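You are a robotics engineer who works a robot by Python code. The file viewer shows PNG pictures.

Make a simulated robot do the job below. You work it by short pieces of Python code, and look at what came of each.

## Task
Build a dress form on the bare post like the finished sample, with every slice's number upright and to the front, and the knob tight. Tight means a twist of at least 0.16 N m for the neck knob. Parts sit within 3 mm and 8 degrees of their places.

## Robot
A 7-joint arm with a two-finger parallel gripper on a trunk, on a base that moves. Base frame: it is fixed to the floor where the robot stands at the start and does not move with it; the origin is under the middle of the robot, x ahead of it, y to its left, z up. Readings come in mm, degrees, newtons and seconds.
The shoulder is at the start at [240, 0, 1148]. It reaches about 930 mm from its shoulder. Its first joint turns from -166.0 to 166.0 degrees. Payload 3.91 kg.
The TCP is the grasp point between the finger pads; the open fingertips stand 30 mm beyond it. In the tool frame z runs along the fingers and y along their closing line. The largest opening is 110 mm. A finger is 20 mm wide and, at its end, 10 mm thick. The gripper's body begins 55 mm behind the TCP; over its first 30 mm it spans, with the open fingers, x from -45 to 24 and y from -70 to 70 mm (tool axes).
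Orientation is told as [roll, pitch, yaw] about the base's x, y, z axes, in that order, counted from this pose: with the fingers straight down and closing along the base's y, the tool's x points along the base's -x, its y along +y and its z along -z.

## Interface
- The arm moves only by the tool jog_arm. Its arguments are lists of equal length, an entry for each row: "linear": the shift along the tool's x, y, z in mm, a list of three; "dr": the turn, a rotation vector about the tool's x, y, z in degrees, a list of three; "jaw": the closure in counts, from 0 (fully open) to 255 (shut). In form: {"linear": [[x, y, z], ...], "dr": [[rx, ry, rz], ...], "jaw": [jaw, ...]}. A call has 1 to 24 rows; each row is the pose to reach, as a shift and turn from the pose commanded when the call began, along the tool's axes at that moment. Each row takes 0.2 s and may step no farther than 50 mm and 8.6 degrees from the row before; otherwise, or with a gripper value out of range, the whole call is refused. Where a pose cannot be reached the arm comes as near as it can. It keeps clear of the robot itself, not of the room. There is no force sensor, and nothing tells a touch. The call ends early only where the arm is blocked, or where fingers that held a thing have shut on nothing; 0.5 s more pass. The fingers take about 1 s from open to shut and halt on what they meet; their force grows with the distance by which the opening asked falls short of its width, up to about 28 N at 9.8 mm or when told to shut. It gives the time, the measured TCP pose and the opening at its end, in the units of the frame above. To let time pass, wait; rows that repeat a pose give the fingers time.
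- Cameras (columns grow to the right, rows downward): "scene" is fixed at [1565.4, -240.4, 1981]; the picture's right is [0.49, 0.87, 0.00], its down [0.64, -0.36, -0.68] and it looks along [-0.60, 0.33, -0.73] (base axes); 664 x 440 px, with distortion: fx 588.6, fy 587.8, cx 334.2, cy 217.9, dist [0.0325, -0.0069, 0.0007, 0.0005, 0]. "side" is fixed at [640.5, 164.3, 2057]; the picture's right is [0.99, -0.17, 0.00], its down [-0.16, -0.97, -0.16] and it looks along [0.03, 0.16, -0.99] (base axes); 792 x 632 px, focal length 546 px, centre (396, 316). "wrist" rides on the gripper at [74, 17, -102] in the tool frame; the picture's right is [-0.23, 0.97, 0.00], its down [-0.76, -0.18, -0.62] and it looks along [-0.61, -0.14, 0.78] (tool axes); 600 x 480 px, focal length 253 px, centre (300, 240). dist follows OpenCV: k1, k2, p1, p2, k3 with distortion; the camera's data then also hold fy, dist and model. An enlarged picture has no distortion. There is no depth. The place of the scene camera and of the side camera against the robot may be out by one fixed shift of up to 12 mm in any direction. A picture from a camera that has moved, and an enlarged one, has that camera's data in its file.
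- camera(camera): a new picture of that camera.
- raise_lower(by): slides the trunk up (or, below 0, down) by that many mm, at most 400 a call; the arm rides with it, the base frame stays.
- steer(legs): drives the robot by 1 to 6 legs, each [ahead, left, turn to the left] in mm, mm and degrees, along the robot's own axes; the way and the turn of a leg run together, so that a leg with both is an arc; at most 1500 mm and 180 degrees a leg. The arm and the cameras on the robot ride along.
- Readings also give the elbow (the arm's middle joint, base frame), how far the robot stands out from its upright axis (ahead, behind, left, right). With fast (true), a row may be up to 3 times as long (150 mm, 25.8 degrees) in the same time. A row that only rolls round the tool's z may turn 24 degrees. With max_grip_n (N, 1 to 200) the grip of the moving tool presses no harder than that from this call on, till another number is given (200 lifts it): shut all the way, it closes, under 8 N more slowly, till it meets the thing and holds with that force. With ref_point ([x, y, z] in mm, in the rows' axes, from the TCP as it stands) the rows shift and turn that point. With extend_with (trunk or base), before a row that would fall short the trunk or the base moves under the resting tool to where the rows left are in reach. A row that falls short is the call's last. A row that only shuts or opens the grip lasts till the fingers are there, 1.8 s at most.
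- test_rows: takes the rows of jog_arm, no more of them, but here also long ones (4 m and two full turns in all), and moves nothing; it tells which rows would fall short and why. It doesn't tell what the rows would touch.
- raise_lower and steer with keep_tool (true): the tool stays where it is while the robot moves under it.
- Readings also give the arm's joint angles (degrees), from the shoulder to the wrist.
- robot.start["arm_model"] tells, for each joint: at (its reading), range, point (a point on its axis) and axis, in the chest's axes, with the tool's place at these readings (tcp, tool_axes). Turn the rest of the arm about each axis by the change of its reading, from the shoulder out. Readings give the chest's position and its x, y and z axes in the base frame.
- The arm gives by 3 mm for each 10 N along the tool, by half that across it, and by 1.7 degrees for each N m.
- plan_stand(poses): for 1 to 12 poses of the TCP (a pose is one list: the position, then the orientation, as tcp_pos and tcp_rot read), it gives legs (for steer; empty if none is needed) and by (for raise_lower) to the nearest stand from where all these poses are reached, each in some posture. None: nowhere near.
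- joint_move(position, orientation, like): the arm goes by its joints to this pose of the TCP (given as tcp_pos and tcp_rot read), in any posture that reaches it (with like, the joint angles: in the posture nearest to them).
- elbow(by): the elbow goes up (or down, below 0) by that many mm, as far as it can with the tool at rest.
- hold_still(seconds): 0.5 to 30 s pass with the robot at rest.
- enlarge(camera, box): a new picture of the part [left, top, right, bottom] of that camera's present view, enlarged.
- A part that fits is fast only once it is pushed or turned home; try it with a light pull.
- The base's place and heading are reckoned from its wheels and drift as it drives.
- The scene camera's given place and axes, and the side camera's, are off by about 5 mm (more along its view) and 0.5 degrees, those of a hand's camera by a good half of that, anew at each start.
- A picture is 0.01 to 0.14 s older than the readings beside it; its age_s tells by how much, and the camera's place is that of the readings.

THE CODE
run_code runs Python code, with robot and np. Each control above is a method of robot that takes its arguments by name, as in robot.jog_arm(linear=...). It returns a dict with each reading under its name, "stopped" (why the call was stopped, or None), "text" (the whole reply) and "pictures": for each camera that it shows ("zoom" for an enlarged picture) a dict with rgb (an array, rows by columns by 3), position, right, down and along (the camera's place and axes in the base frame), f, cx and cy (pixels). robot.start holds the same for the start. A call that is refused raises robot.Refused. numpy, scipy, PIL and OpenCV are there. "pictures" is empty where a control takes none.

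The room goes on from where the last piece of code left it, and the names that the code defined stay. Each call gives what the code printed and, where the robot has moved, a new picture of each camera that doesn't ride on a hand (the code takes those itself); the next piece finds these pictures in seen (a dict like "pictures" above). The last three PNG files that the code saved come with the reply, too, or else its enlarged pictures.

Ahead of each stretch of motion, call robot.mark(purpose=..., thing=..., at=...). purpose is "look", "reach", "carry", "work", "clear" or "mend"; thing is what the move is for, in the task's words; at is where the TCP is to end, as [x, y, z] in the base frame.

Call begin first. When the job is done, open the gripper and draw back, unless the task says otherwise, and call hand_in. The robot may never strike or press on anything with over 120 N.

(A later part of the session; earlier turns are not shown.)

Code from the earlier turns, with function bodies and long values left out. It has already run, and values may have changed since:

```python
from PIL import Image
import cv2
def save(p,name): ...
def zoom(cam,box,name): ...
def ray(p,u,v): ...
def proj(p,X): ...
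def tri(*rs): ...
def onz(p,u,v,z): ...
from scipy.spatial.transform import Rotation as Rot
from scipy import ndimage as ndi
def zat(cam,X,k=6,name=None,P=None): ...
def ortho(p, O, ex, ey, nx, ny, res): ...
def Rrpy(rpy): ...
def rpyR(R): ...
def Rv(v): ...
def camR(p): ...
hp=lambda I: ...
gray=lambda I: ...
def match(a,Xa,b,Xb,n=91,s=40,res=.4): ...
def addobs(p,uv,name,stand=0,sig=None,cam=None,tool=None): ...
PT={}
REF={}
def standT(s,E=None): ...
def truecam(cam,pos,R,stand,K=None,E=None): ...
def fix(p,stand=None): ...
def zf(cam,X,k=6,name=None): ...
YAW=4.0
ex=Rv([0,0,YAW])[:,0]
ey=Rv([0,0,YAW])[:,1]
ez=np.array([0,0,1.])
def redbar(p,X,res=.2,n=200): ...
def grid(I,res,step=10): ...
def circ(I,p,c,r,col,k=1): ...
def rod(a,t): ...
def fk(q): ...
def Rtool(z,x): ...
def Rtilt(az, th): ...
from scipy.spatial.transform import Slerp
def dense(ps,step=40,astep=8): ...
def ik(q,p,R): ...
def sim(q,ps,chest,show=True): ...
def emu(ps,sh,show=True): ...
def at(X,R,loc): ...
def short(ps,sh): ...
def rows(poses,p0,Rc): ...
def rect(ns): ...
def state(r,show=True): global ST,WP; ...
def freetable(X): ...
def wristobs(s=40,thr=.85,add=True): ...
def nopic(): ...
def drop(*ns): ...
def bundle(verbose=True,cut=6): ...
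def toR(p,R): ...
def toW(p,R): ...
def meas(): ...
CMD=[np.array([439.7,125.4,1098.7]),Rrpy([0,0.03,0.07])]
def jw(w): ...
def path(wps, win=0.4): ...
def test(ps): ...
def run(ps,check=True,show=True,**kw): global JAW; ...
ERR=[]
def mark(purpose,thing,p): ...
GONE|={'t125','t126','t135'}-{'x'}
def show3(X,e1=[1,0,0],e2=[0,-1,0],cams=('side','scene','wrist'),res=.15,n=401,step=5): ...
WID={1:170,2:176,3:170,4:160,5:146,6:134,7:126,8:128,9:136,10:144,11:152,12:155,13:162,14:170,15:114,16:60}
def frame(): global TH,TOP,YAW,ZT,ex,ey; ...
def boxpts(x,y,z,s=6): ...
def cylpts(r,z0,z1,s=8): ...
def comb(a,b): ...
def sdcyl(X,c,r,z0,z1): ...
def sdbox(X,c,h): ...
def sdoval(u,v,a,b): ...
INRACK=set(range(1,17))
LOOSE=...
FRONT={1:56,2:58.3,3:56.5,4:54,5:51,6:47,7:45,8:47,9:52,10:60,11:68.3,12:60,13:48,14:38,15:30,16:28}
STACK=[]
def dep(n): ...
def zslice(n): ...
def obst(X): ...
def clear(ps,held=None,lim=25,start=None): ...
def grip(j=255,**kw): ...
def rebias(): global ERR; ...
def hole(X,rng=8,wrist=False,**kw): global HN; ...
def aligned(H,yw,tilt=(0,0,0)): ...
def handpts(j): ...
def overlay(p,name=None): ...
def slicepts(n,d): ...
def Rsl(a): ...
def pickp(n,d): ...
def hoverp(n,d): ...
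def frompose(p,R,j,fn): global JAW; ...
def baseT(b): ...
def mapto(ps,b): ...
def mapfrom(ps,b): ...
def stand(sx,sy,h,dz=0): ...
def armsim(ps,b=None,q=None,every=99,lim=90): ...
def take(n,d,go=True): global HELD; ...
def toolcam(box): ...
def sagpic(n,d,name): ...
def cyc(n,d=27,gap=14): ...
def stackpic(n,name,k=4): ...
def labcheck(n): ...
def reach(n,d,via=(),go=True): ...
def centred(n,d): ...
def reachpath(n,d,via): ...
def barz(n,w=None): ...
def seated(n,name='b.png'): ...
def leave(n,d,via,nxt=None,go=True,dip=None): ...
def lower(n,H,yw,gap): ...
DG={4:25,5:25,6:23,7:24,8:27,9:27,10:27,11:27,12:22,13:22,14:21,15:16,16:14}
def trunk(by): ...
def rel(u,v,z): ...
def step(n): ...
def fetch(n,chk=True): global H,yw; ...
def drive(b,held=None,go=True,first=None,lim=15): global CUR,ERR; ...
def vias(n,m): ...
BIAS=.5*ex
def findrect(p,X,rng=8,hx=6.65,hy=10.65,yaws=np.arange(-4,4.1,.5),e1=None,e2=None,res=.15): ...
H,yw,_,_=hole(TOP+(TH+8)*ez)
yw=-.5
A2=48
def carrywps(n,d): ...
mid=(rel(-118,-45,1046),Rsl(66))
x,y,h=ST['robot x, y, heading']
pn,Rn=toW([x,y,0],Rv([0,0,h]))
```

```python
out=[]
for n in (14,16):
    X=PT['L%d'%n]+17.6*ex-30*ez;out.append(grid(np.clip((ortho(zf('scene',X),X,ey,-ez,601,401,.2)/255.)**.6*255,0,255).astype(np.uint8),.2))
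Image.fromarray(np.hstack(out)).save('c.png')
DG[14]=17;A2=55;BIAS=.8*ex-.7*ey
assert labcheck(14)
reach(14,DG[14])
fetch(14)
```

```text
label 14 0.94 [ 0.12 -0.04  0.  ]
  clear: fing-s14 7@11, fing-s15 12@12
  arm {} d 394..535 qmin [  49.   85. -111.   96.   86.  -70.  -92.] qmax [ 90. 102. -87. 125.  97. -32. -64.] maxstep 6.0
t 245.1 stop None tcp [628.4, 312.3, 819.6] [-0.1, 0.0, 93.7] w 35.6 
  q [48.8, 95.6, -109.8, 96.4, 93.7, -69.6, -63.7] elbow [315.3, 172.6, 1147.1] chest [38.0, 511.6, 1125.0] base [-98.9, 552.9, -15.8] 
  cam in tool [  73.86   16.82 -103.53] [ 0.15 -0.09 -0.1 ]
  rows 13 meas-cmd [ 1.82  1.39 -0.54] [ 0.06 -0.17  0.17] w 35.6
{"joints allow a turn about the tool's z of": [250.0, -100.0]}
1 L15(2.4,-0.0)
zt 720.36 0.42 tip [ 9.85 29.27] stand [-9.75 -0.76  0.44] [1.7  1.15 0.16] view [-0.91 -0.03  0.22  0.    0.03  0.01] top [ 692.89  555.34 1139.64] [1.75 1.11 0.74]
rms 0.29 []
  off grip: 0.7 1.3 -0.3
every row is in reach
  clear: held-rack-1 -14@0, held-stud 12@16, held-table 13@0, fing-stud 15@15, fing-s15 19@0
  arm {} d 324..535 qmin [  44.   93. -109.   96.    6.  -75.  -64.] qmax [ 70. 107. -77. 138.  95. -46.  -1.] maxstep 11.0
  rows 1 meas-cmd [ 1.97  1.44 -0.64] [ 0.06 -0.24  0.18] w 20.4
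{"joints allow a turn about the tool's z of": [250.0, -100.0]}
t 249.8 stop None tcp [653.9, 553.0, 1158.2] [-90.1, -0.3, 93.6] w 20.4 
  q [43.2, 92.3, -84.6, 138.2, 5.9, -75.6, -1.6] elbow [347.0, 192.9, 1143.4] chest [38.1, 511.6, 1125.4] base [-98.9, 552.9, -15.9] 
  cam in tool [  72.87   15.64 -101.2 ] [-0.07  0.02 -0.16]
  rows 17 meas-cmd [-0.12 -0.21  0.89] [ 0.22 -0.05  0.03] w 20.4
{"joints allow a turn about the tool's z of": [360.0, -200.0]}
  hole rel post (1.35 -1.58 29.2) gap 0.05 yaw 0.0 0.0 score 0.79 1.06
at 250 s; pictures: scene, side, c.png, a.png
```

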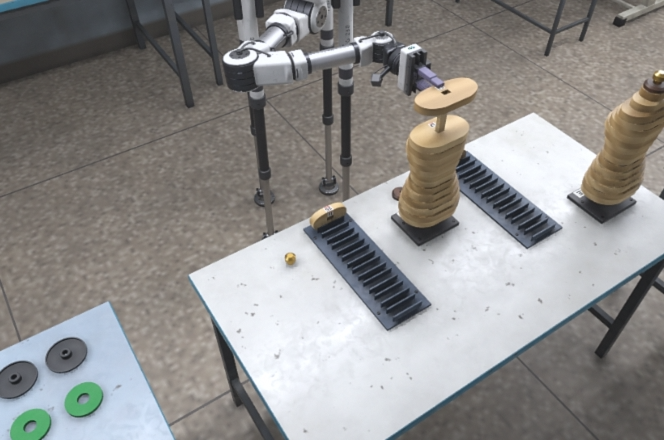

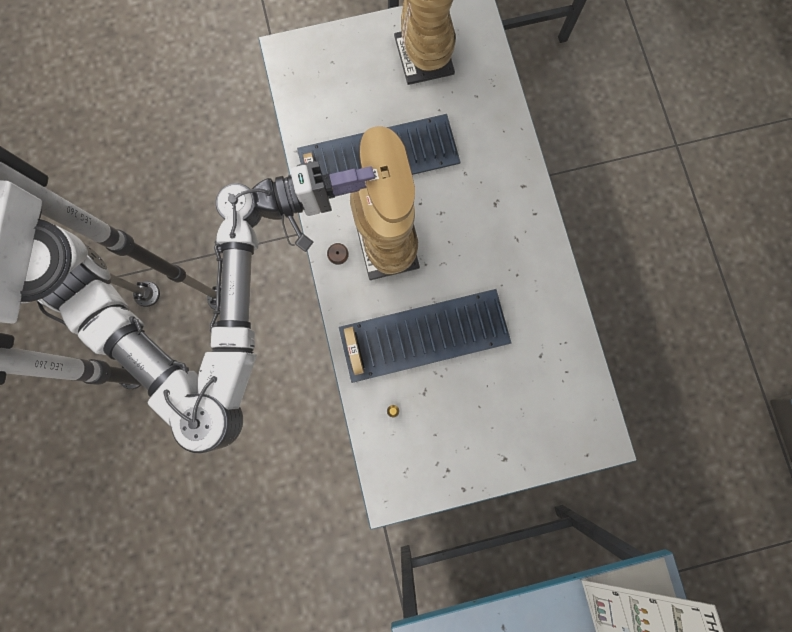

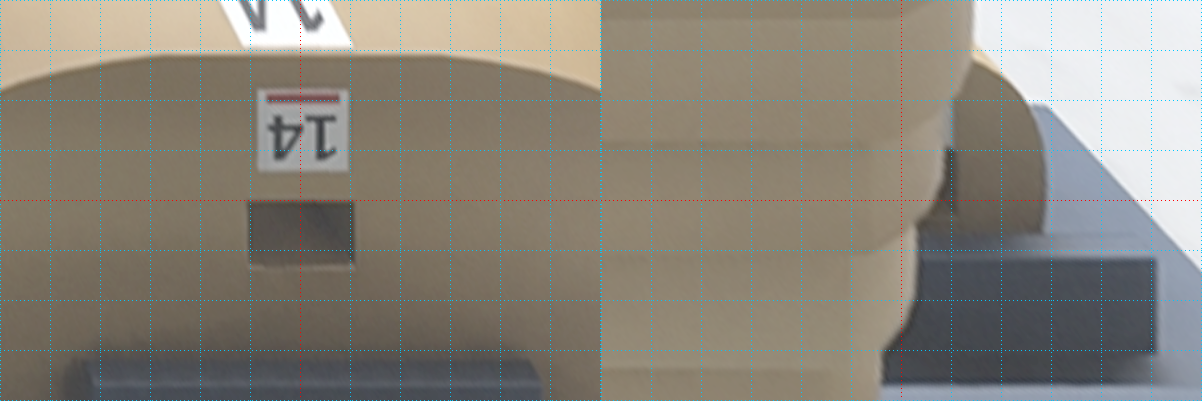

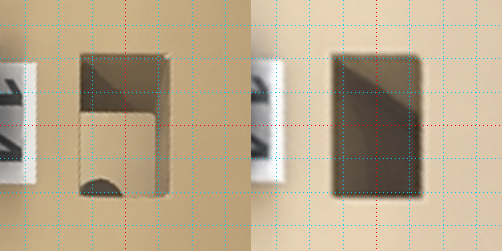

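```python
n=15;X=PT['L15']+17.6*ex-30*ez;I=ortho(zf('scene',X),X,ey,-ez,701,401,.2)
Image.fromarray(grid(np.clip((I/255.)**.6*255,0,255).astype(np.uint8),.2)).save('c.png')
pr=gray(I)[:,330:370].mean(1);gr=np.gradient(ndi.gaussian_filter1d(pr,1.5));k=130+np.argmax([gr[i+66]-gr[i] for i in range(130,190)]);f15=30+(k+33-200)*.2;print('front15',f15)
assert 26<f15<31
FRONT[15]=f15-.8;FRONT[14]=36;FRONT[16]=25.6;WID[16]=58;BIAS=1.2*ex-1.2*ey
lower(14,H,yw,14.8)
v=[(rel(-106,-40,1070),Rsl(68),jw(30),200),(rel(-124,-150,965),Rsl(30),jw(34),230)]
leave(14,DG[14]+12,v,(15,DG[15]));fetch(15)
```

```text
front15 28.6
  clear: fing-k13 4@10, fing-post 15@4, fing-stud 15@0, fing-k12 21@10
  arm {} d 321..324 qmin [ 43.  86. -97. 138.  -8. -76.  -2.] qmax [ 44.  92. -85. 138.   6. -75.   2.] maxstep 2.0
t 252.3 stop None tcp [653.8, 555.4, 1080.0] [-90.2, -0.3, 93.6] w 20.4 
  q [43.1, 86.1, -96.8, 138.0, -8.2, -75.6, 2.0] elbow [348.3, 194.5, 1096.2] chest [36.9, 512.0, 1123.0] base [-99.0, 552.9, -15.9] 
  cam in tool [  74.16   16.65 -103.21] [ 0.03  0.07 -0.16]
  rows 11 meas-cmd [0.46 0.15 0.55] [ 0.23 -0.2   0.  ] w 20.4
{"joints allow a turn about the tool's z of": [250.0, -210.0]}
  clear: fing-k13 2@0, fing-k12 18@0, fing-post 21@0, fing-stud 23@0
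  clear: fing-s15 7@14, fing-k13 13@0, fing-k12 16@2, fing-k14 23@0
  arm {} d 277..494 qmin [  44.   86. -111.  105.   -9.  -79.  -61.] qmax [ 64. 103. -86. 146.  92. -60.   2.] maxstep 13.0
   16 every row is in reach
  rows 1 meas-cmd [0.48 0.01 0.08] [ 0.17 -0.05 -0.05] w 26.8
{"joints allow a turn about the tool's z of": [250.0, -210.0]}
  rows 4 meas-cmd [ 1.27 -1.21 -0.05] [ 0.15 -0.09 -0.01] w 26.6
{"joints allow a turn about the tool's z of": [250.0, -210.0]}
  seated: label heights off by [np.float64(0.46867346938775467), np.float64(0.15050675675675684)]
  label 15 0.98 [-0.02 -0.04  0.  ]
t 257.9 stop None tcp [578.8, 307.7, 805.0] [0.0, 0.0, 93.8] w 35.9 
  q [56.0, 93.2, -109.7, 105.3, 87.8, -70.1, -60.6] elbow [274.3, 152.5, 1133.5] chest [36.9, 511.8, 1123.9] base [-98.9, 552.9, -15.9] 
  cam in tool [  73.92   17.24 -103.1 ] [ 0.05  0.04 -0.05]
  rows 16 meas-cmd [ 0.64 -0.24 -0.32] [-0.02 -0.02  0.27] w 35.9
{"joints allow a turn about the tool's z of": [230.0, -110.0]}
0 
  off grip: 0.6 -0.3 -0.3
every row is in reach
  clear: held-rack-1 -14@0, fing-stud 9@14, held-stud 10@15, held-table 13@0, held-k14 23@9
  arm {} d 330..493 qmin [  43.   93. -109.  105.    6.  -75.  -61.] qmax [ 69. 104. -76. 137.  90. -53.  -2.] maxstep 13.0
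  rows 1 meas-cmd [ 0.64 -0.24 -0.62] [-0.02 -0.01  0.26] w 20.1
{"joints allow a turn about the tool's z of": [230.0, -110.0]}
t 262.2 stop None tcp [661.5, 554.1, 1158.8] [-90.0, 0.1, 93.5] w 20.0 
  q [42.3, 91.5, -83.9, 136.7, 6.3, -75.2, -3.1] elbow [351.7, 196.2, 1135.9] chest [36.4, 512.4, 1122.0] base [-99.0, 552.9, -15.9] 
  cam in tool [  73.34   17.43 -102.67] [-0.01 -0.01 -0.05]
  rows 16 meas-cmd [ 0.7  -0.26  0.66] [-0.12 -0.   -0.06] w 20.0
{"joints allow a turn about the tool's z of": [360.0, -200.0]}
  hole rel post (0.35 1.11 28.5) gap 0.04 yaw 0.0 0.0 score 0.80 0.96
at 262 s; pictures: scene, side, c.png, b.png, a.png
```

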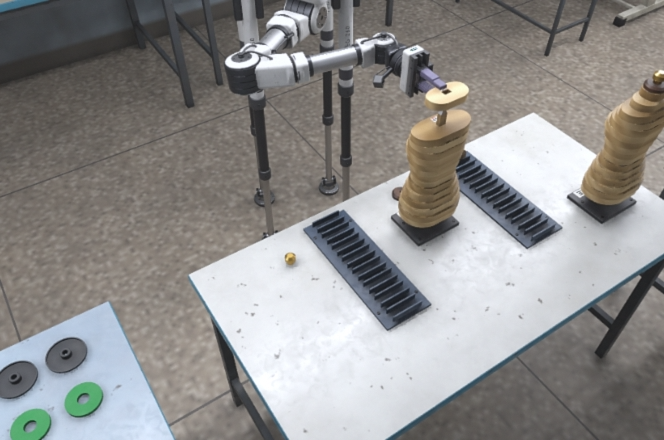

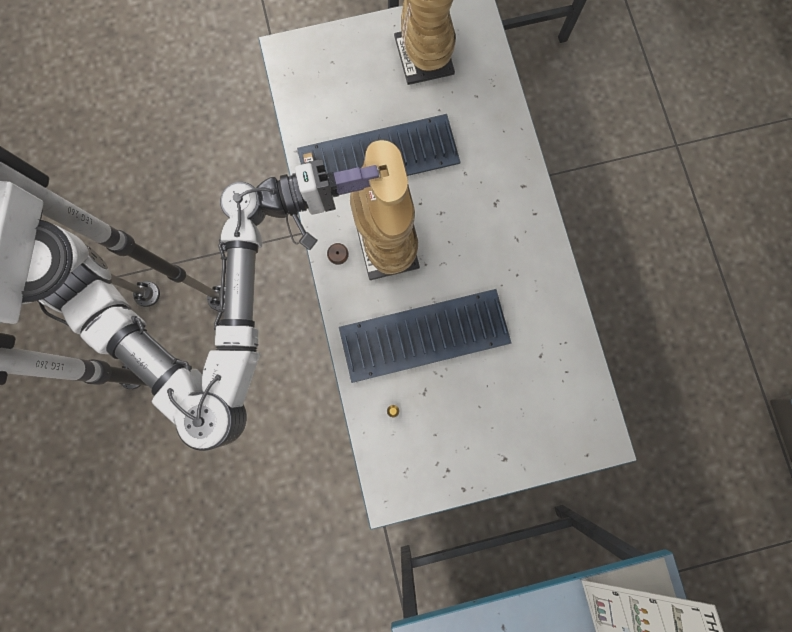

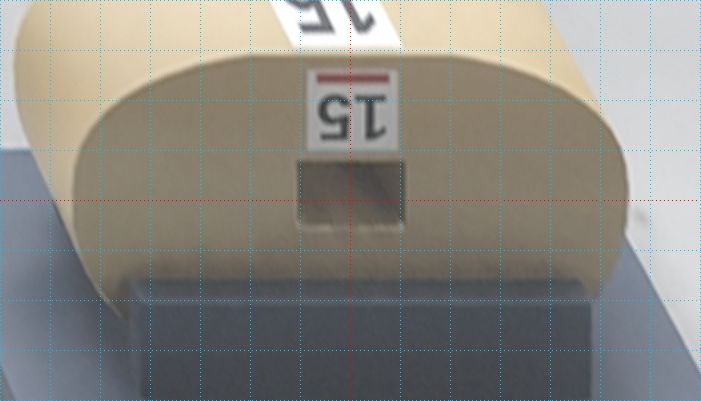

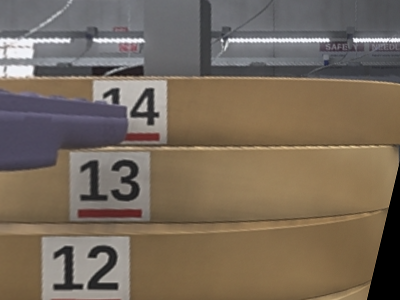

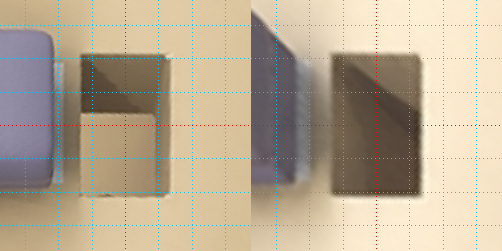

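```python
lower(15,H,yw,14.8)
def R16(a): return Rv(-a*ey)@Rtool(-ez,ex)
g16=np.array([-2.,0,22]);c16=PT['L16']+7.1*ex-26.4*ez
pk16=at(c16,R16(0),g16)[0]
sl=Slerp([0,1],Rot.from_matrix([Rsl(90),R16(0)]));SR=lambda f:sl(f).as_matrix()
v=[(rel(-98,42,1092),SR(.2),jw(36),200),(rel(-135,160,1000),SR(.55),jw(56),230),(pk16+75*ez-12*ey,SR(.97),jw(76),230),(pk16+45*ez,R16(0),jw(76),160),(pk16,R16(0),jw(76),100)]
ps=leave(15,DG[15]+9,v[:-1],go=False)
hv16=at(TOP+(TH/2+8)*ez-.8*ex,R16(90),g16)[0]
cw=[(pk16+28*ez,R16(0),255,100),(pk16+45*ez,R16(4),255,210),(rel(-75,150,1090),R16(58),255,235),(hv16+60*ey+22*ez-8*ex,R16(82),255,235),(hv16+12*ey+9*ez,R16(90),255,200),(hv16,R16(90),255,80)]
print(test([x[:2]+(0,) for x in [ps[3]]+v+cw]))
```

```text
clear: fing-k14 5@7, fing-post 7@3, fing-stud 9@0, fing-k13 21@7
  arm {} d 328..330 qmin [ 43.  87. -93. 137.  -4. -75.  -3.] qmax [ 43.  91. -84. 137.   6. -74.  -1.] maxstep 2.0
t 264.1 stop None tcp [661.2, 553.0, 1100.8] [-90.0, 0.1, 93.5] w 20.0 
  q [42.9, 87.1, -92.4, 137.1, -3.6, -74.8, -0.5] elbow [349.4, 196.7, 1100.1] chest [35.9, 511.6, 1119.7] base [-98.9, 552.9, -15.9] 
  cam in tool [  73.07   16.43 -102.25] [ 0.05  0.09 -0.1 ]
  rows 8 meas-cmd [ 0.92 -0.07  0.64] [-0.15 -0.04 -0.11] w 20.0
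{"joints allow a turn about the tool's z of": [250.0, -210.0]}
  clear: fing-k14 2@0, fing-post 13@0, fing-stud 15@0, fing-k13 18@0
  clear: fing-k14 12@0, fing-k13 17@2, fing-k15 20@0, fing-s16 24@17, fing-k12 25@4
  arm {'k13': (88, 21), 'k14': (88, 21), 'k12': (89, 21)} d 287..523 qmin [  -8.   87. -116.   99.   -4.  -78.  -99.] qmax [ 47. 117. -88. 145. 101. -48.  -1.] maxstep 10.0
   18 every row is in reach
every row is in reach
at 264 s; pictures: scene, side
```

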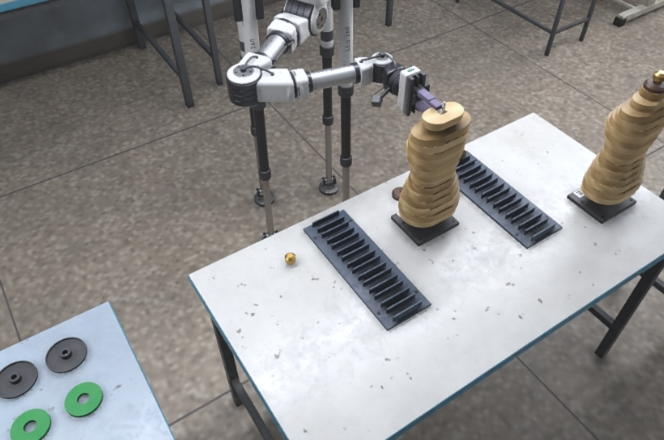

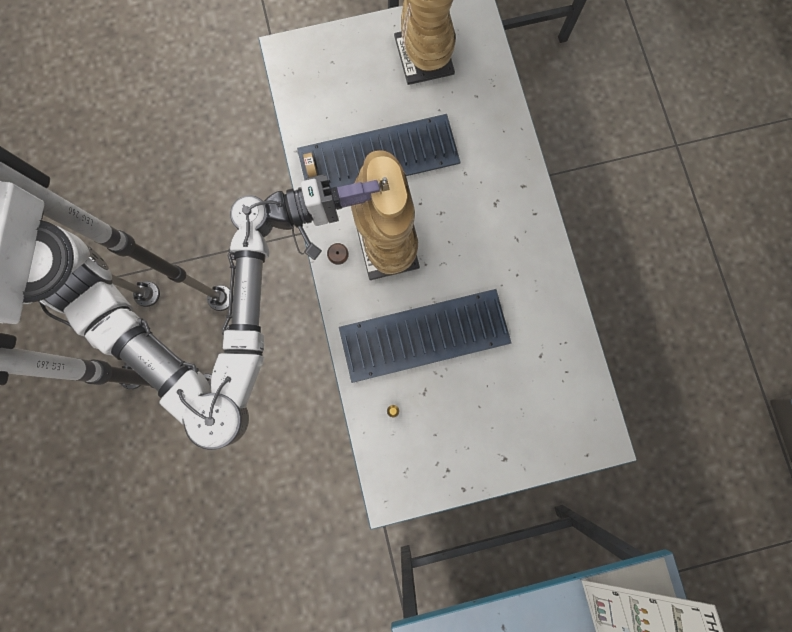

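```python
leave(15,DG[15]+9,[])
assert labcheck(16)
ps=path(v);b=clear(ps);assert min(x[0] for x in b.values())>0
mark('reach','slice 16',pk16);run(ps)
wristobs(s=20);bundle(1);frame()
c16=PT['L16']+7.1*ex-26.4*ez;pm,Rm=toW(*meas());print('hole in tool',Rm.T@(c16-pm))
save(WP,'a.png');overlay(zf('wrist',c16,k=2),'c.png');
```

```text
clear: fing-k14 2@0, fing-post 13@0, fing-stud 15@0, fing-k13 18@0
  clear: 
  arm {} d 297..323 qmin [ 44.  87. -93. 138.  -4. -78.  -1.] qmax [ 46.  87. -92. 143.  -4. -75.  -1.] maxstep 2.0
   0 every row is in reach
  rows 1 meas-cmd [0.02 0.74 0.01] [-0.15 -0.01 -0.1 ] w 26.2
{"joints allow a turn about the tool's z of": [250.0, -210.0]}
  rows 4 meas-cmd [ 0.96 -0.32  0.56] [-0.11  0.02 -0.09] w 26.1
{"joints allow a turn about the tool's z of": [250.0, -210.0]}
  seated: label heights off by [np.float64(1.3420333839150231), np.float64(1.3285589264877482)]
  label 16 0.96 [0.11 0.07 0.  ]
  clear: fing-rack1 1@19, fing-s16 9@19, fing-k14 12@0, fing-k13 17@2, fing-k15 20@0
t 270.7 stop None tcp [553.1, 786.8, 778.1] [-0.3, -0.1, -176.4] w 76.9 
  q [-6.4, 92.7, -112.1, 96.0, 90.6, -67.5, -97.8] elbow [495.6, 457.1, 1120.4] chest [37.7, 512.2, 1116.4] base [-98.9, 552.9, -15.8] 
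  cam in tool [  73.28   16.71 -103.32] [-0.04  0.08 -0.11]
  rows 20 meas-cmd [2.22 0.43 0.42] [0.27 0.08 0.1 ] w 76.9
{"joints allow a turn about the tool's z of": [270.0, -70.0]}
1 L16(-1.8,-0.1)
zt 720.44 0.40 tip [ 9.86 29.26] stand [-9.21 -0.8   0.38] [1.64 1.12 0.16] view [ 0.37  0.02 -0.33 -0.   -0.01 -0.  ] top [ 692.86  555.35 1139.72] [1.75 1.1  0.74]
rms 0.29 []
hole in tool [-5.11  0.46 22.26]
[10. 38. 30.] (np.float64(418.9), np.float64(156.0)) [ 10. -38.  30.] (np.float64(162.9), np.float64(210.7)) [-10.  38.  30.] (np.float64(424.8), np.float64(214.9)) [-10. -38.  30.] (np.float64(186.8), np.float64(261.8)) [ 23. -46. -64.] (np.float64(-66.1), np.float64(476.6)) [ 23. -25. -64.] (np.float64(66.1), np.float64(457.9)) [ 23.  25. -64.] (np.float64(435.8), np.float64(404.1)) [ 23.  46. -64.] (np.float64(612.9), np.float64(379.6))
at 271 s; pictures: scene, side, b.png, a.png, c.png
```

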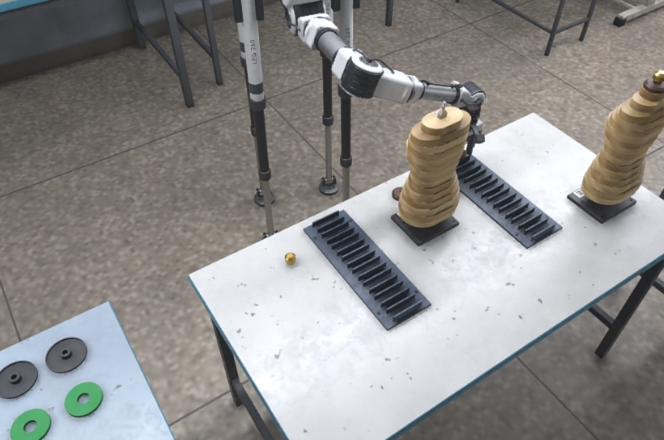

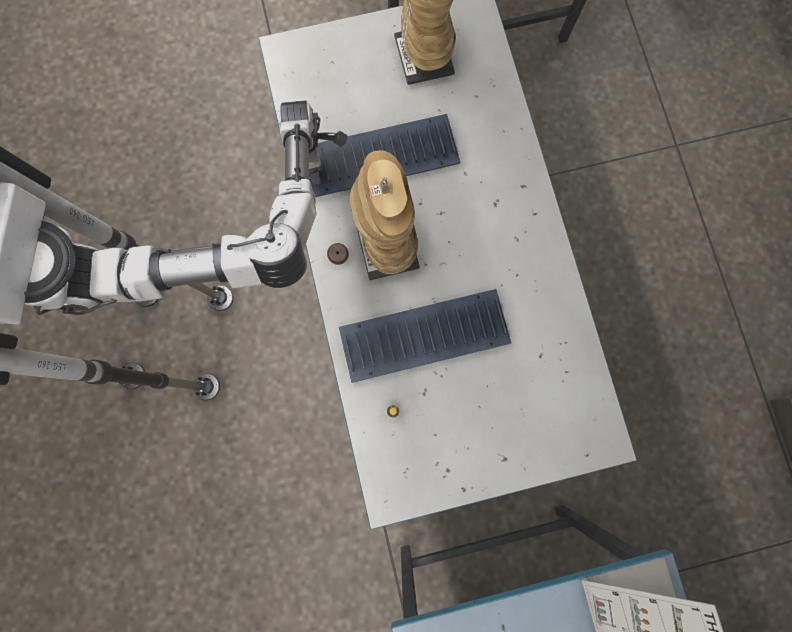

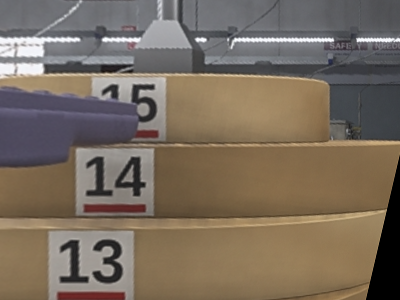

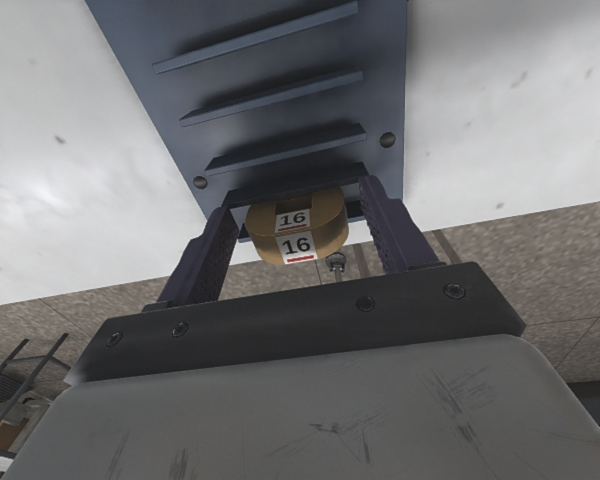

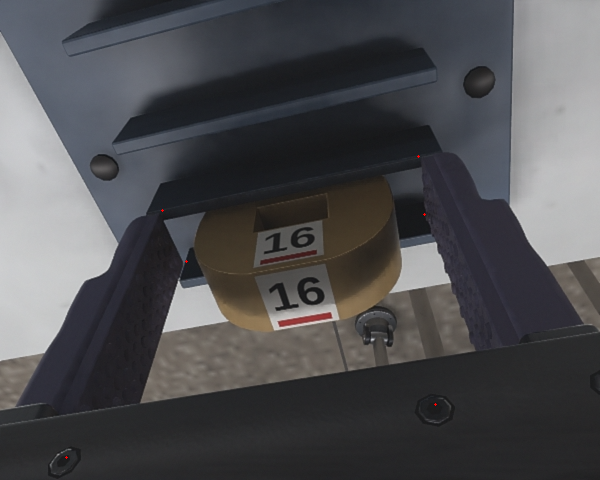

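```python
g16=np.array([-5,0.3,22.3]);pk16,_=toW(*CMD);INRACK.discard(16);GONE.add('L16')
P=slicepts(16,0);HELD=np.stack([P[:,1]+g16[0],P[:,0],P[:,2]-30-25.6+g16[2]],1)
hv16=at(TOP+(TH/2+8)*ez-1*ex,R16(90),g16)[0]
cw=[(pk16+28*ez,R16(0),255,100),(pk16+45*ez,R16(4),255,210),(rel(-75,150,1095),R16(58),255,235),(hv16+60*ey+22*ez-8*ex,R16(82),255,235),(hv16+12*ey+9*ez,R16(90),255,200),(hv16,R16(90),255,80)]
ps=frompose(pk16,R16(0),255,lambda:path(cw));b=clear([(p,R,jw(58)) for p,R,j in ps],HELD);armsim(ps)
assert min(x[0] for k,x in b.items() if k[1][:4]!='rack')>6
grip();assert 54<ST['gripper_width']<60
mark('carry','slice 16',np.r_[hv16[:2],zslice(16)+5]);run(ps)
H,yw,gp,sc=hole(TOP+(TH+8)*ez)
Image.fromarray(show3(H,ex,-ey,res=.2)).save('a.png');save(WP,'b.png');zf('scene',H,name='c.png');
```

```text
clear: held-rack1 -14@0, fing-rack1 6@0, held-stud 10@15, held-table 12@0, fing-stud 23@13
  arm {'k10': (83, 0), 'k11': (70, 0), 'k12': (72, 0), 'k13': (80, 0), 'k14': (86, 0)} d 350..530 qmin [  -6.   93. -112.   97.   10.  -75.  -98.] qmax [ 43. 123. -87. 133.  91. -68. -68.] maxstep 11.0
  rows 1 meas-cmd [2.11 0.43 0.53] [0.33 0.08 0.1 ] w 56.6
{"joints allow a turn about the tool's z of": [270.0, -70.0]}
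t 275.4 stop None tcp [679.7, 556.0, 1162.3] [25.3, 90.1, -150.7] w 56.6 
  q [42.2, 101.0, -87.0, 133.4, 8.2, -71.3, -84.4] elbow [350.4, 203.2, 1191.4] chest [36.9, 512.7, 1120.8] base [-98.9, 552.9, -15.8] 
  cam in tool [  74.97   17.56 -102.06] [-0.1  -0.07 -0.21]
  rows 16 meas-cmd [ 0.16  0.91 -0.29] [-0.06 -0.06  0.33] w 56.6
{"joints allow a turn about the tool's z of": [360.0, -110.0]}
  hole rel post (-0.19 0.46 28.0) gap 0.06 yaw 0.5 0.0 score 0.81 1.03
at 275 s; pictures: scene, side, a.png, b.png, c.png
```

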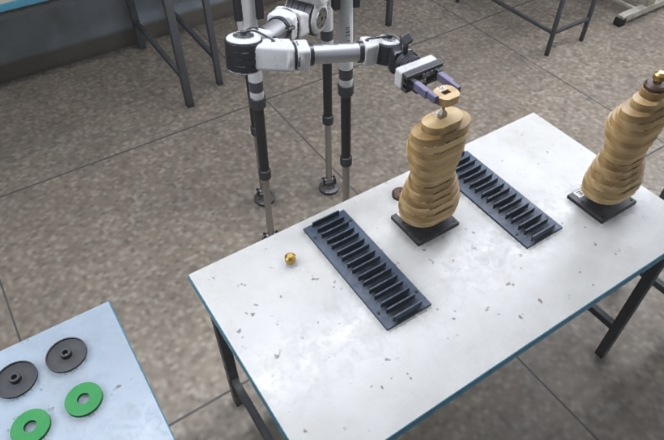

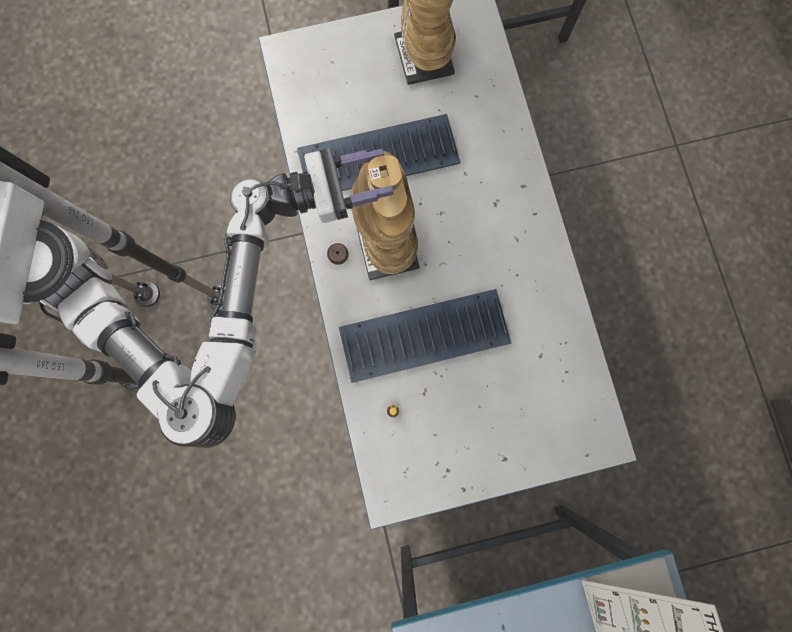

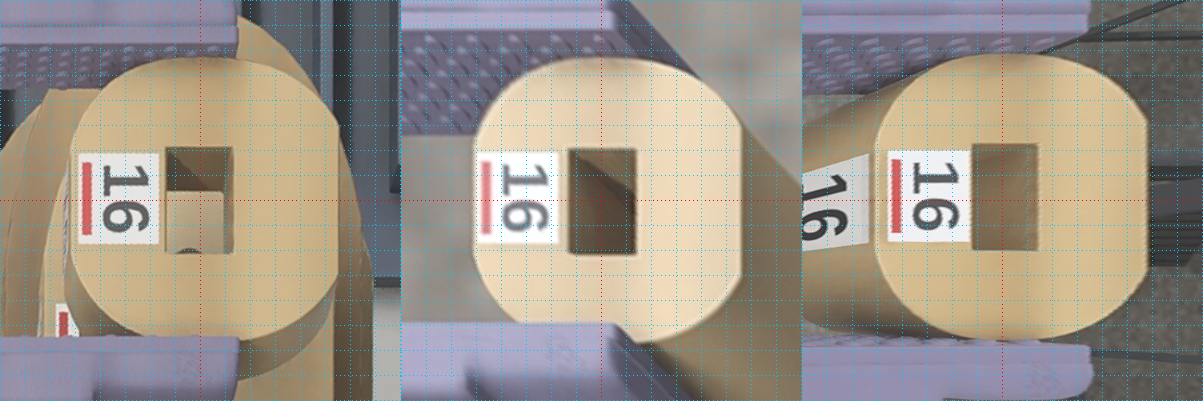

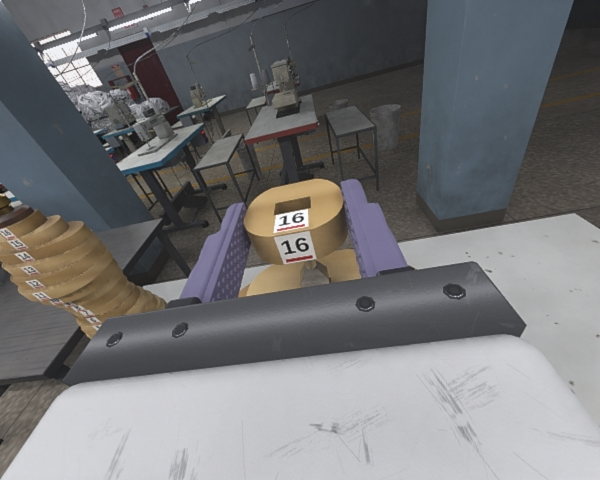

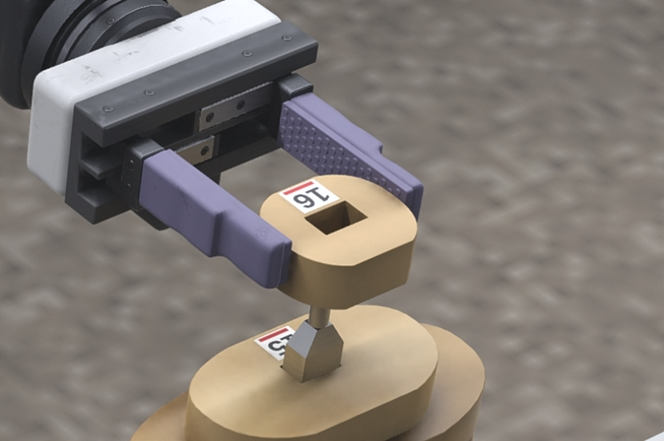

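```python
fz,R=aligned(H,yw)
ps=path([(fz(zslice(16.5)+12),R,255,55),(fz(zslice(16.5)+.3),R,255,35)]);b=clear(ps);assert min(x[0] for x in b.values())>2
run(ps);STACK.append(16)
pc,Rc=toW(*CMD)
CP=PT['cap'].copy();a,uv=REF['cap'];A=fix(a);Xa=onz(A,*uv,CP[2])
print('cap check',[(round(m,2),None if Y is None else Y-CP) for m,Y in (match(A,Xa,zf(c,CP),CP,n=31,s=25) for c in ('side','scene'))])
Rcap=Rtilt(YAW,45);pcap,_=at(np.r_[CP[:2],ZT+1.5],Rcap,[-10,0,30])
v=[(pc-42*ex+4*ez,Rtilt(YAW,82),jw(72),120),(rel(-112,0,1085),Rtilt(YAW,56),jw(72),200),(rel(-128,0,980),Rtilt(YAW,47),jw(72),235),(pcap+50*ez-8*ex,Rcap,jw(72),235),(pcap+22*ez-4*ex,Rcap,jw(72),130)]
ps=frompose(pc,Rc,jw(72),lambda:path(v));b=clear(ps,start=(pc,Rc,jw(72)));armsim(ps);t=test(ps);print(t)
assert min(x[0] for x in b.values())>3 and t.startswith('every')
mark('clear','slice 16',v[0][0]);grip(jw(72));run(path(v[:1],win=.2))
stackpic(16,'b.png',k=6)
ps=path(v[1:]);b=clear(ps);assert min(x[0] for x in b.values())>5
mark('reach','neck cap',pcap);run(ps)
wristobs(s=20);bundle(1);frame();CP=PT['cap'].copy()
Image.fromarray(show3(CP,ex,-ey,res=.2)).save('a.png');save(WP,'c.png')
```

```text
clear: fing-k15 7@7, fing-post 18@7, fing-stud 24@6
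t 277.4 stop None tcp [680.5, 554.4, 1113.4] [26.6, 89.9, -149.9] w 56.6 
  q [41.0, 96.6, -93.9, 133.8, -0.1, -73.3, -82.4] elbow [355.3, 200.7, 1157.4] chest [36.9, 512.6, 1120.8] base [-98.9, 552.9, -15.9] 
  cam in tool [  74.33   15.8  -103.07] [-0.2   0.07 -0.19]
  rows 8 meas-cmd [0.24 0.47 0.66] [-0.14  0.05  0.03] w 56.6
{"joints allow a turn about the tool's z of": [350.0, -120.0]}
cap check [(0.97, array([-0.01, -0.06,  0.  ])), (0.44, array([-2.33, -3.45,  0.  ]))]
  clear: fing-k15 6@2, fing-k16 7@0, fing-cap 12@14, fing-k14 22@3, fing-table 23@14
  arm {} d 297..354 qmin [  39.   82. -125.  133.    1.  -75.  -92.] qmax [ 48. 105. -81. 143.  50. -72. -82.] maxstep 11.0
every row is in reach
  rows 1 meas-cmd [0.31 0.34 0.65] [-0.14  0.05 -0.07] w 71.8
{"joints allow a turn about the tool's z of": [350.0, -120.0]}
t 279.2 stop None tcp [638.9, 553.0, 1117.6] [-1.9, 82.0, -178.4] w 71.8 
  q [44.7, 99.8, -88.4, 140.7, 13.9, -75.4, -84.9] elbow [336.5, 193.6, 1181.0] chest [36.9, 512.7, 1120.8] base [-98.9, 552.9, -15.8] 
  cam in tool [  73.58   18.22 -103.64] [ 0.22  0.27 -0.11]
  rows 3 meas-cmd [0.38 0.71 0.68] [ 0.24 -0.13 -0.02] w 71.8
{"joints allow a turn about the tool's z of": [350.0, -110.0]}
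  clear: fing-cap 12@12, fing-k15 17@0, fing-k14 23@1, fing-k16 23@0, fing-table 23@12
t 282.3 stop None tcp [558.6, 557.4, 772.3] [-0.4, 45.0, -176.7] w 71.8 
  q [38.2, 82.0, -124.8, 133.0, 11.6, -72.0, -81.1] elbow [364.8, 217.2, 1051.9] chest [36.5, 511.6, 1118.5] base [-98.9, 552.9, -15.9] 
  cam in tool [  73.93   16.85 -102.54] [-0.1   0.18 -0.21]
  rows 13 meas-cmd [-0.63  0.18  0.35] [ 0.18 -0.08 -0.  ] w 71.8
{"joints allow a turn about the tool's z of": [330.0, -130.0]}
3 front0(-0.4,0.3) front1(-0.5,0.2) front2(-0.6,0.2)
zt 720.40 0.39 tip [ 9.86 29.28] stand [-9.06 -0.87  0.37] [1.6  1.09 0.15] view [ 0.16 -0.13  0.14  0.   -0.01 -0.02] top [ 692.89  555.38 1139.7 ] [1.75 1.1  0.73]
rms 0.29 []
at 282 s; pictures: scene, side, b.png, a.png, c.png
```

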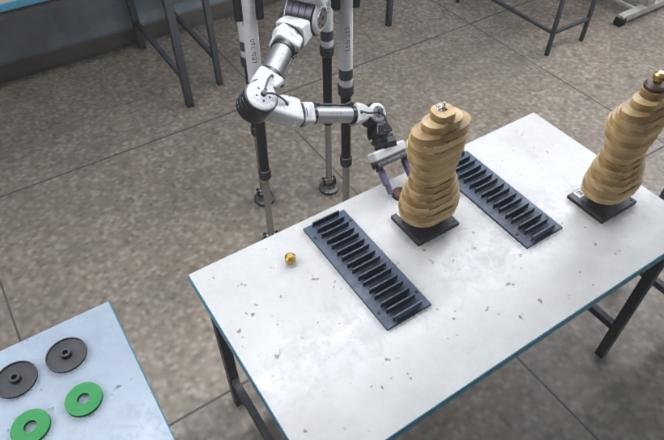

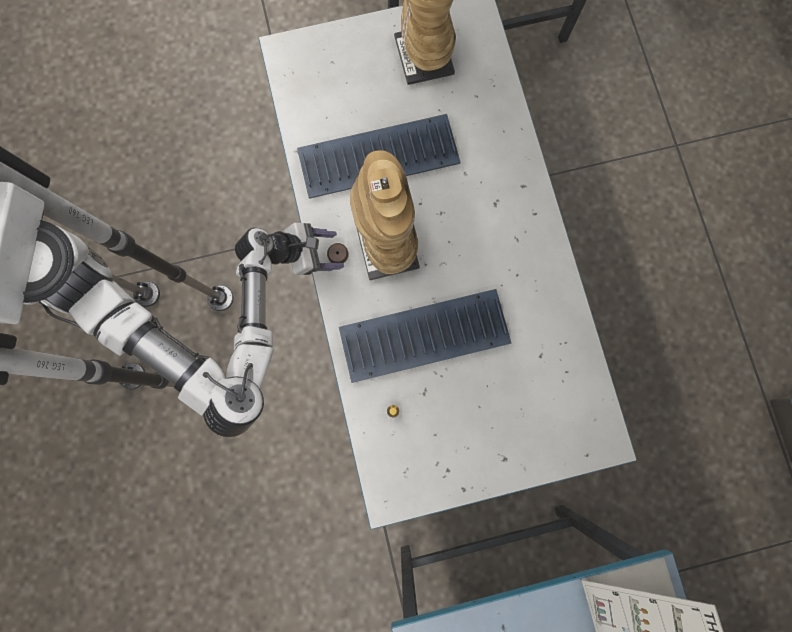

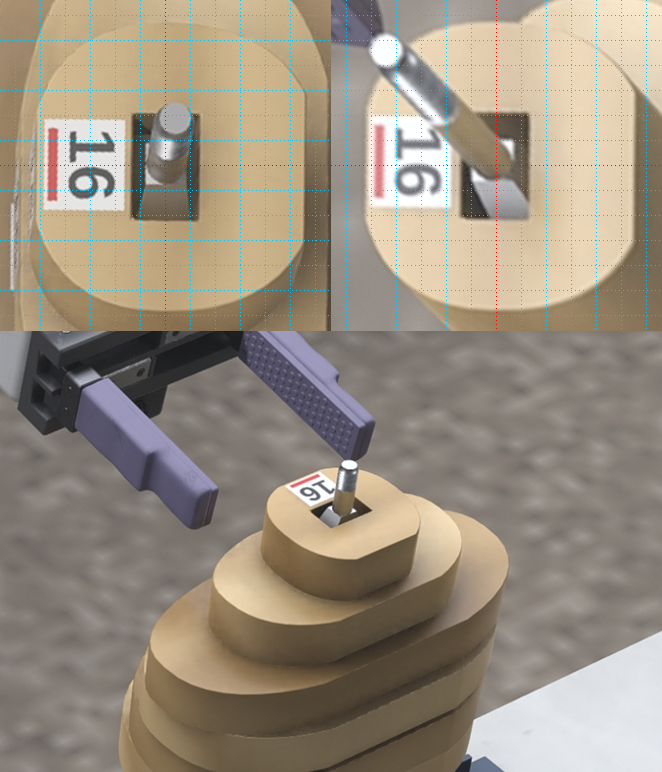

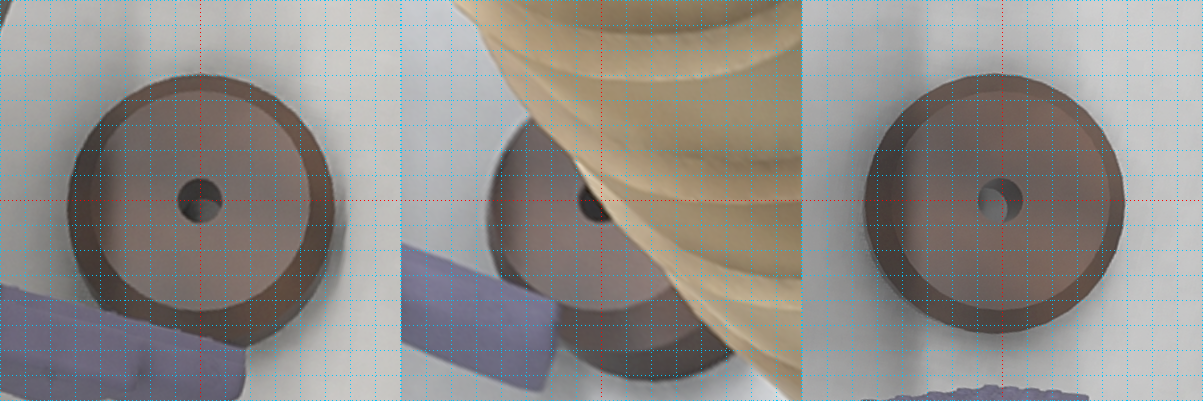

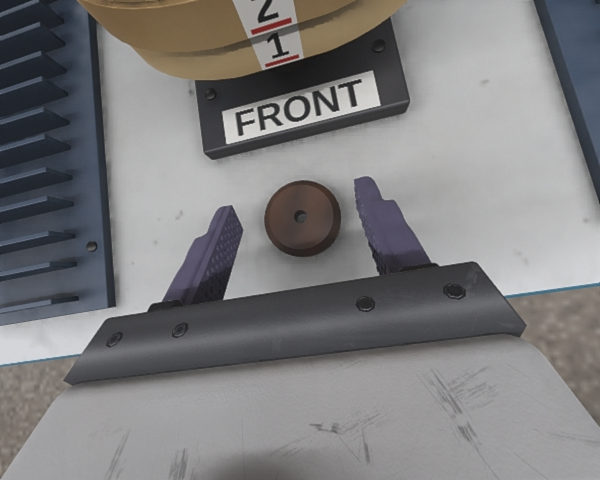

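```python
pcap,_=at(np.r_[CP[:2],ZT+1.5],Rcap,[-10,0,30]);loc=Rcap.T@(CP-pcap);held=(cylpts(27,-15,0,5)+CP-pcap)@Rcap
e=np.mean([x[0] for x in ERR[-6:]],0)*.5+ERR[-1][0]*.5
run(path([(pcap-e,Rcap,jw(66),70)]));grip();assert 50<ST['gripper_width']<55
LOOSE.pop('cap');GONE.add('cap')
pb,_=at(TOP+20*ez,Rcap,loc);pb=pb-np.mean([x[0] for x in ERR[-8:]],0)
ps=path([(pcap+30*ez,Rcap,255,100),(pcap+300*ez+4*ex,Rcap,255,235),(pb-72*ex+8*ez,Rcap,255,235),(pb-12*ex+9*ez,Rcap,255,170),(pb,Rcap,255,60)])
b=clear(ps,held);armsim(ps)
assert min(v[0] for k,v in b.items() if k[1]!='table')>6
mark('carry','neck cap',at(np.r_[TOP[:2],zslice(16.5)+15],Rcap,loc)[0]);run(ps)
def findcirc(p,X,radii,rng=6,res=.1):
    m=int((max(radii)+1.5)/res)*2+1;s=int(rng/res);n=m+2*s
    I=cv2.GaussianBlur(np.log(gray(ortho(p,X,ex,ey,n,n,res))+8),(0,0),2);Gy,Gx=np.gradient(I);G=np.sqrt(np.hypot(Gx,Gy)/res+.02).astype(np.float32)
    gx,gy=np.meshgrid(*[(np.arange(m)-(m-1)/2)*res]*2);r=np.hypot(gx,gy);K=0
    for q in radii: k=np.exp(-(r-q)**2/(2*.15**2));K=K+k/k.sum()/len(radii)
    _,mx,_,(j,i)=cv2.minMaxLoc(cv2.matchTemplate(G,K.astype(np.float32),cv2.TM_CCORR));return X+(j-s)*res*ex+(i-s)*res*ey,mx
def circ3(X,radii,cams=('side','scene'),rng=6):
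    rs=[];sc=[]
    for c in cams:
        p=zf(c,X,k=6 if c!='wrist' else 2.5);Y,m=findcirc(p,X,radii,rng);rs.append(ray(p,*proj(p,Y)));sc.append(round(m,2))
    H,e=tri(*rs);d=H-TOP;print('  rel post (%.2f %.2f %.2f) gap %.2f'%(d@ex,d@ey,d[2],e[0]),sc);return H
H=circ3(TOP+20*ez,(4.5,21.9))
Image.fromarray(show3(H,ex,-ey,res=.2)).save('a.png');zf('scene',H,name='b.png');save(WP,'c.png')
```

```text
t 283.5 stop None tcp [564.5, 557.9, 749.0] [-0.4, 45.0, -176.7] w 65.8 
  q [37.4, 80.0, -126.7, 129.7, 9.1, -70.4, -80.6] elbow [364.4, 219.3, 1035.4] chest [36.6, 511.6, 1118.5] base [-98.9, 552.9, -15.9] 
  cam in tool [  75.11   17.5  -102.64] [-0.13  0.04 -0.07]
  rows 4 meas-cmd [ 1.67  0.42 -0.08] [ 0.21 -0.01 -0.08] w 65.8
{"joints allow a turn about the tool's z of": [330.0, -130.0]}
  rows 1 meas-cmd [ 1.67  0.33 -0.08] [ 0.21 -0.   -0.08] w 51.7
{"joints allow a turn about the tool's z of": [330.0, -130.0]}
  clear: held-table 4@0, fing-table 6@0, held-stud 12@13, held-k11 22@8, fing-stud 23@15
  arm {} d 296..462 qmin [  38.   81. -126.  112.   10.  -76. -117.] qmax [ 47. 114. -68. 143.  81. -70. -81.] maxstep 9.0
t 288.4 stop None tcp [688.9, 553.7, 1174.8] [-0.1, 45.0, -176.5] w 51.7 
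  q [35.9, 107.6, -70.3, 112.0, 74.5, -78.5, -117.8] elbow [369.4, 238.1, 1237.0] chest [36.5, 511.6, 1119.0] base [-98.9, 552.9, -15.9] 
  cam in tool [  74.41   16.61 -103.24] [ 0.04  0.09 -0.14]
  rows 16 meas-cmd [ 0.95 -0.75  0.52] [ 0.04 -0.04 -0.  ] w 51.7
{"joints allow a turn about the tool's z of": [310.0, -50.0]}
  rel post (-1.64 -1.39 20.46) gap 0.01 [0.61, 0.73]
at 288 s; pictures: scene, side, a.png, b.png, c.png
```

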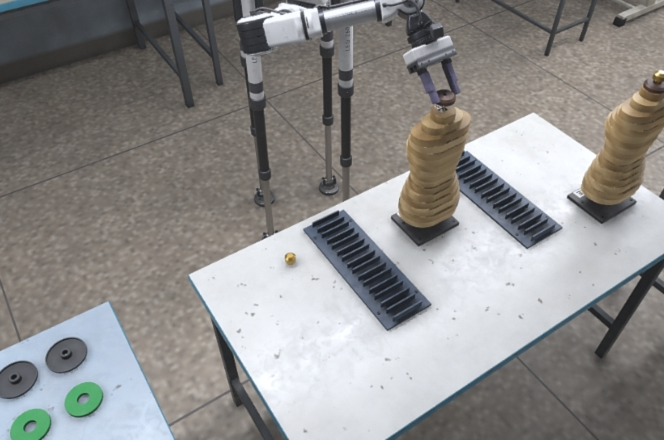

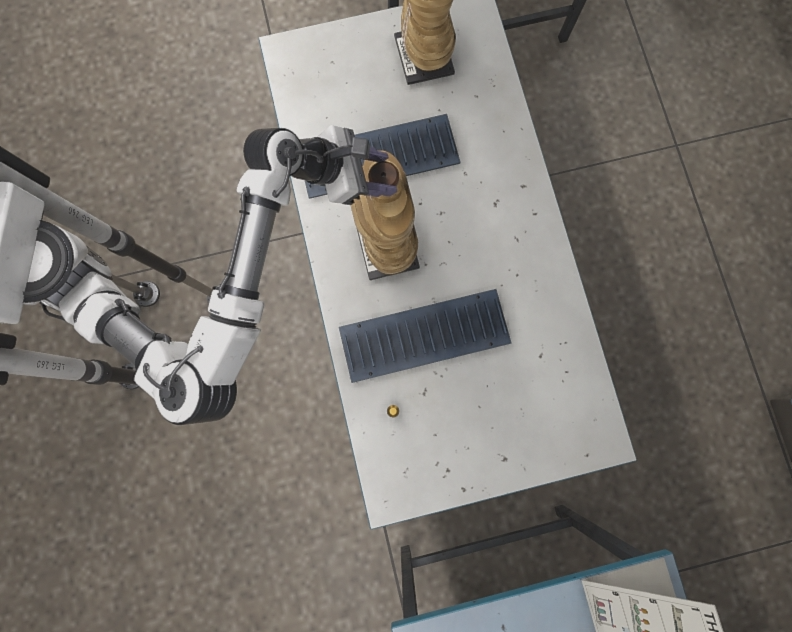

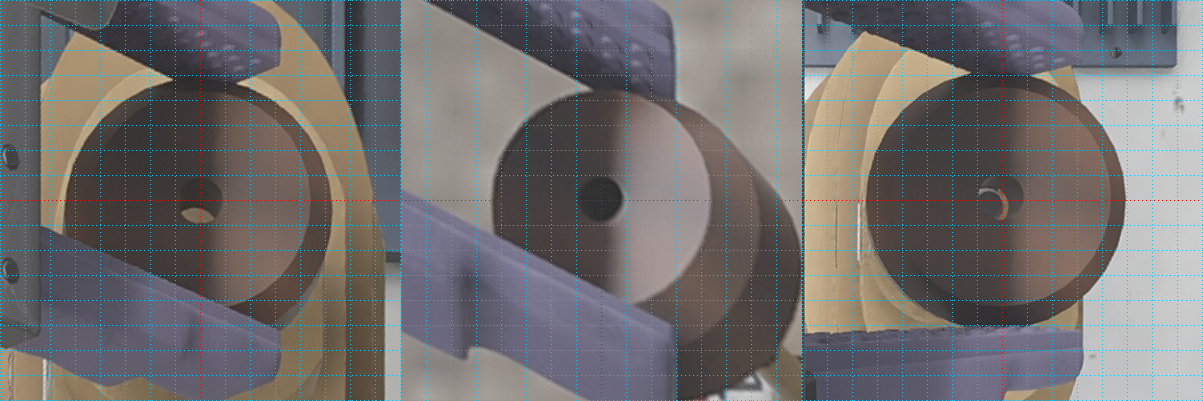

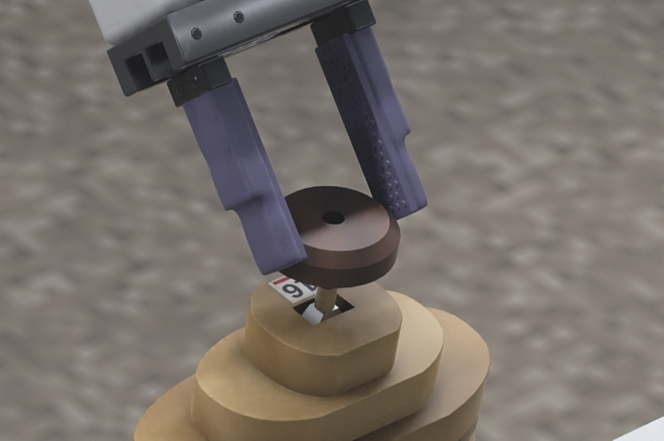

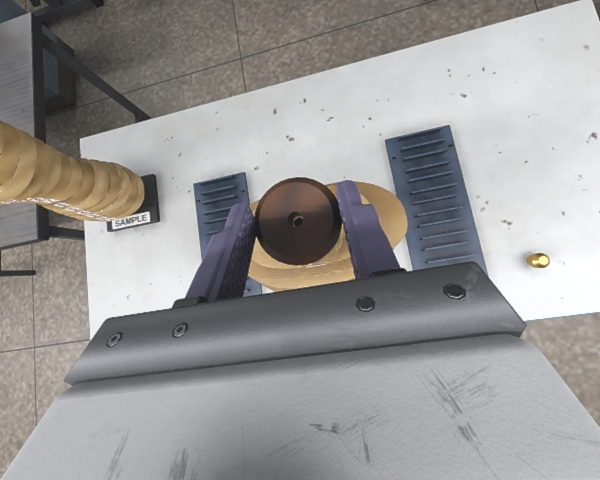

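```python
fz,R=aligned(H,0);run(path([(fz(TOP[2]+16),R,255,25)],win=.2),show=False)
H=circ3(TOP+16*ez,(4.5,21.9));assert np.linalg.norm((H-TOP)[:2])<1.3
fz,R=aligned(H,0);zc=zslice(16.5)+15
run(path([(fz(TOP[2]+14.5),R,255,12),(fz(TOP[2]+10),R,255,18),(fz(zc),R,255,32)],win=.2))
H=circ3(np.r_[TOP[:2],zc],(21.9,));print(H[2]-zc)
Image.fromarray(show3(H,ex,-ey,res=.2)).save('a.png');zf('scene',H,name='b.png');
```

```text
rows 2 meas-cmd [ 0.89 -0.54  0.35] [ 0.04 -0.12  0.01] w 51.7
{"joints allow a turn about the tool's z of": [310.0, -50.0]}
  rel post (0.15 0.42 15.56) gap 0.03 [0.64, 0.73]
t 290.6 stop None tcp [689.9, 556.1, 1146.9] [-0.2, 45.2, -176.5] w 51.6 
  q [36.1, 106.4, -73.4, 114.2, 71.6, -76.6, -115.4] elbow [370.6, 235.3, 1231.3] chest [37.2, 512.2, 1119.1] base [-98.9, 552.9, -15.9] 
  cam in tool [  74.21   17.92 -102.73] [-0.1   0.06 -0.15]
  rows 6 meas-cmd [ 0.68 -0.12 -0.2 ] [ 0.07 -0.23  0.02] w 51.6
{"joints allow a turn about the tool's z of": [310.0, -60.0]}
  rel post (-0.52 0.32 -7.23) gap 0.00 [0.55, 0.71]
0.18579712447535712
at 291 s; pictures: scene, side, a.png, b.png
```

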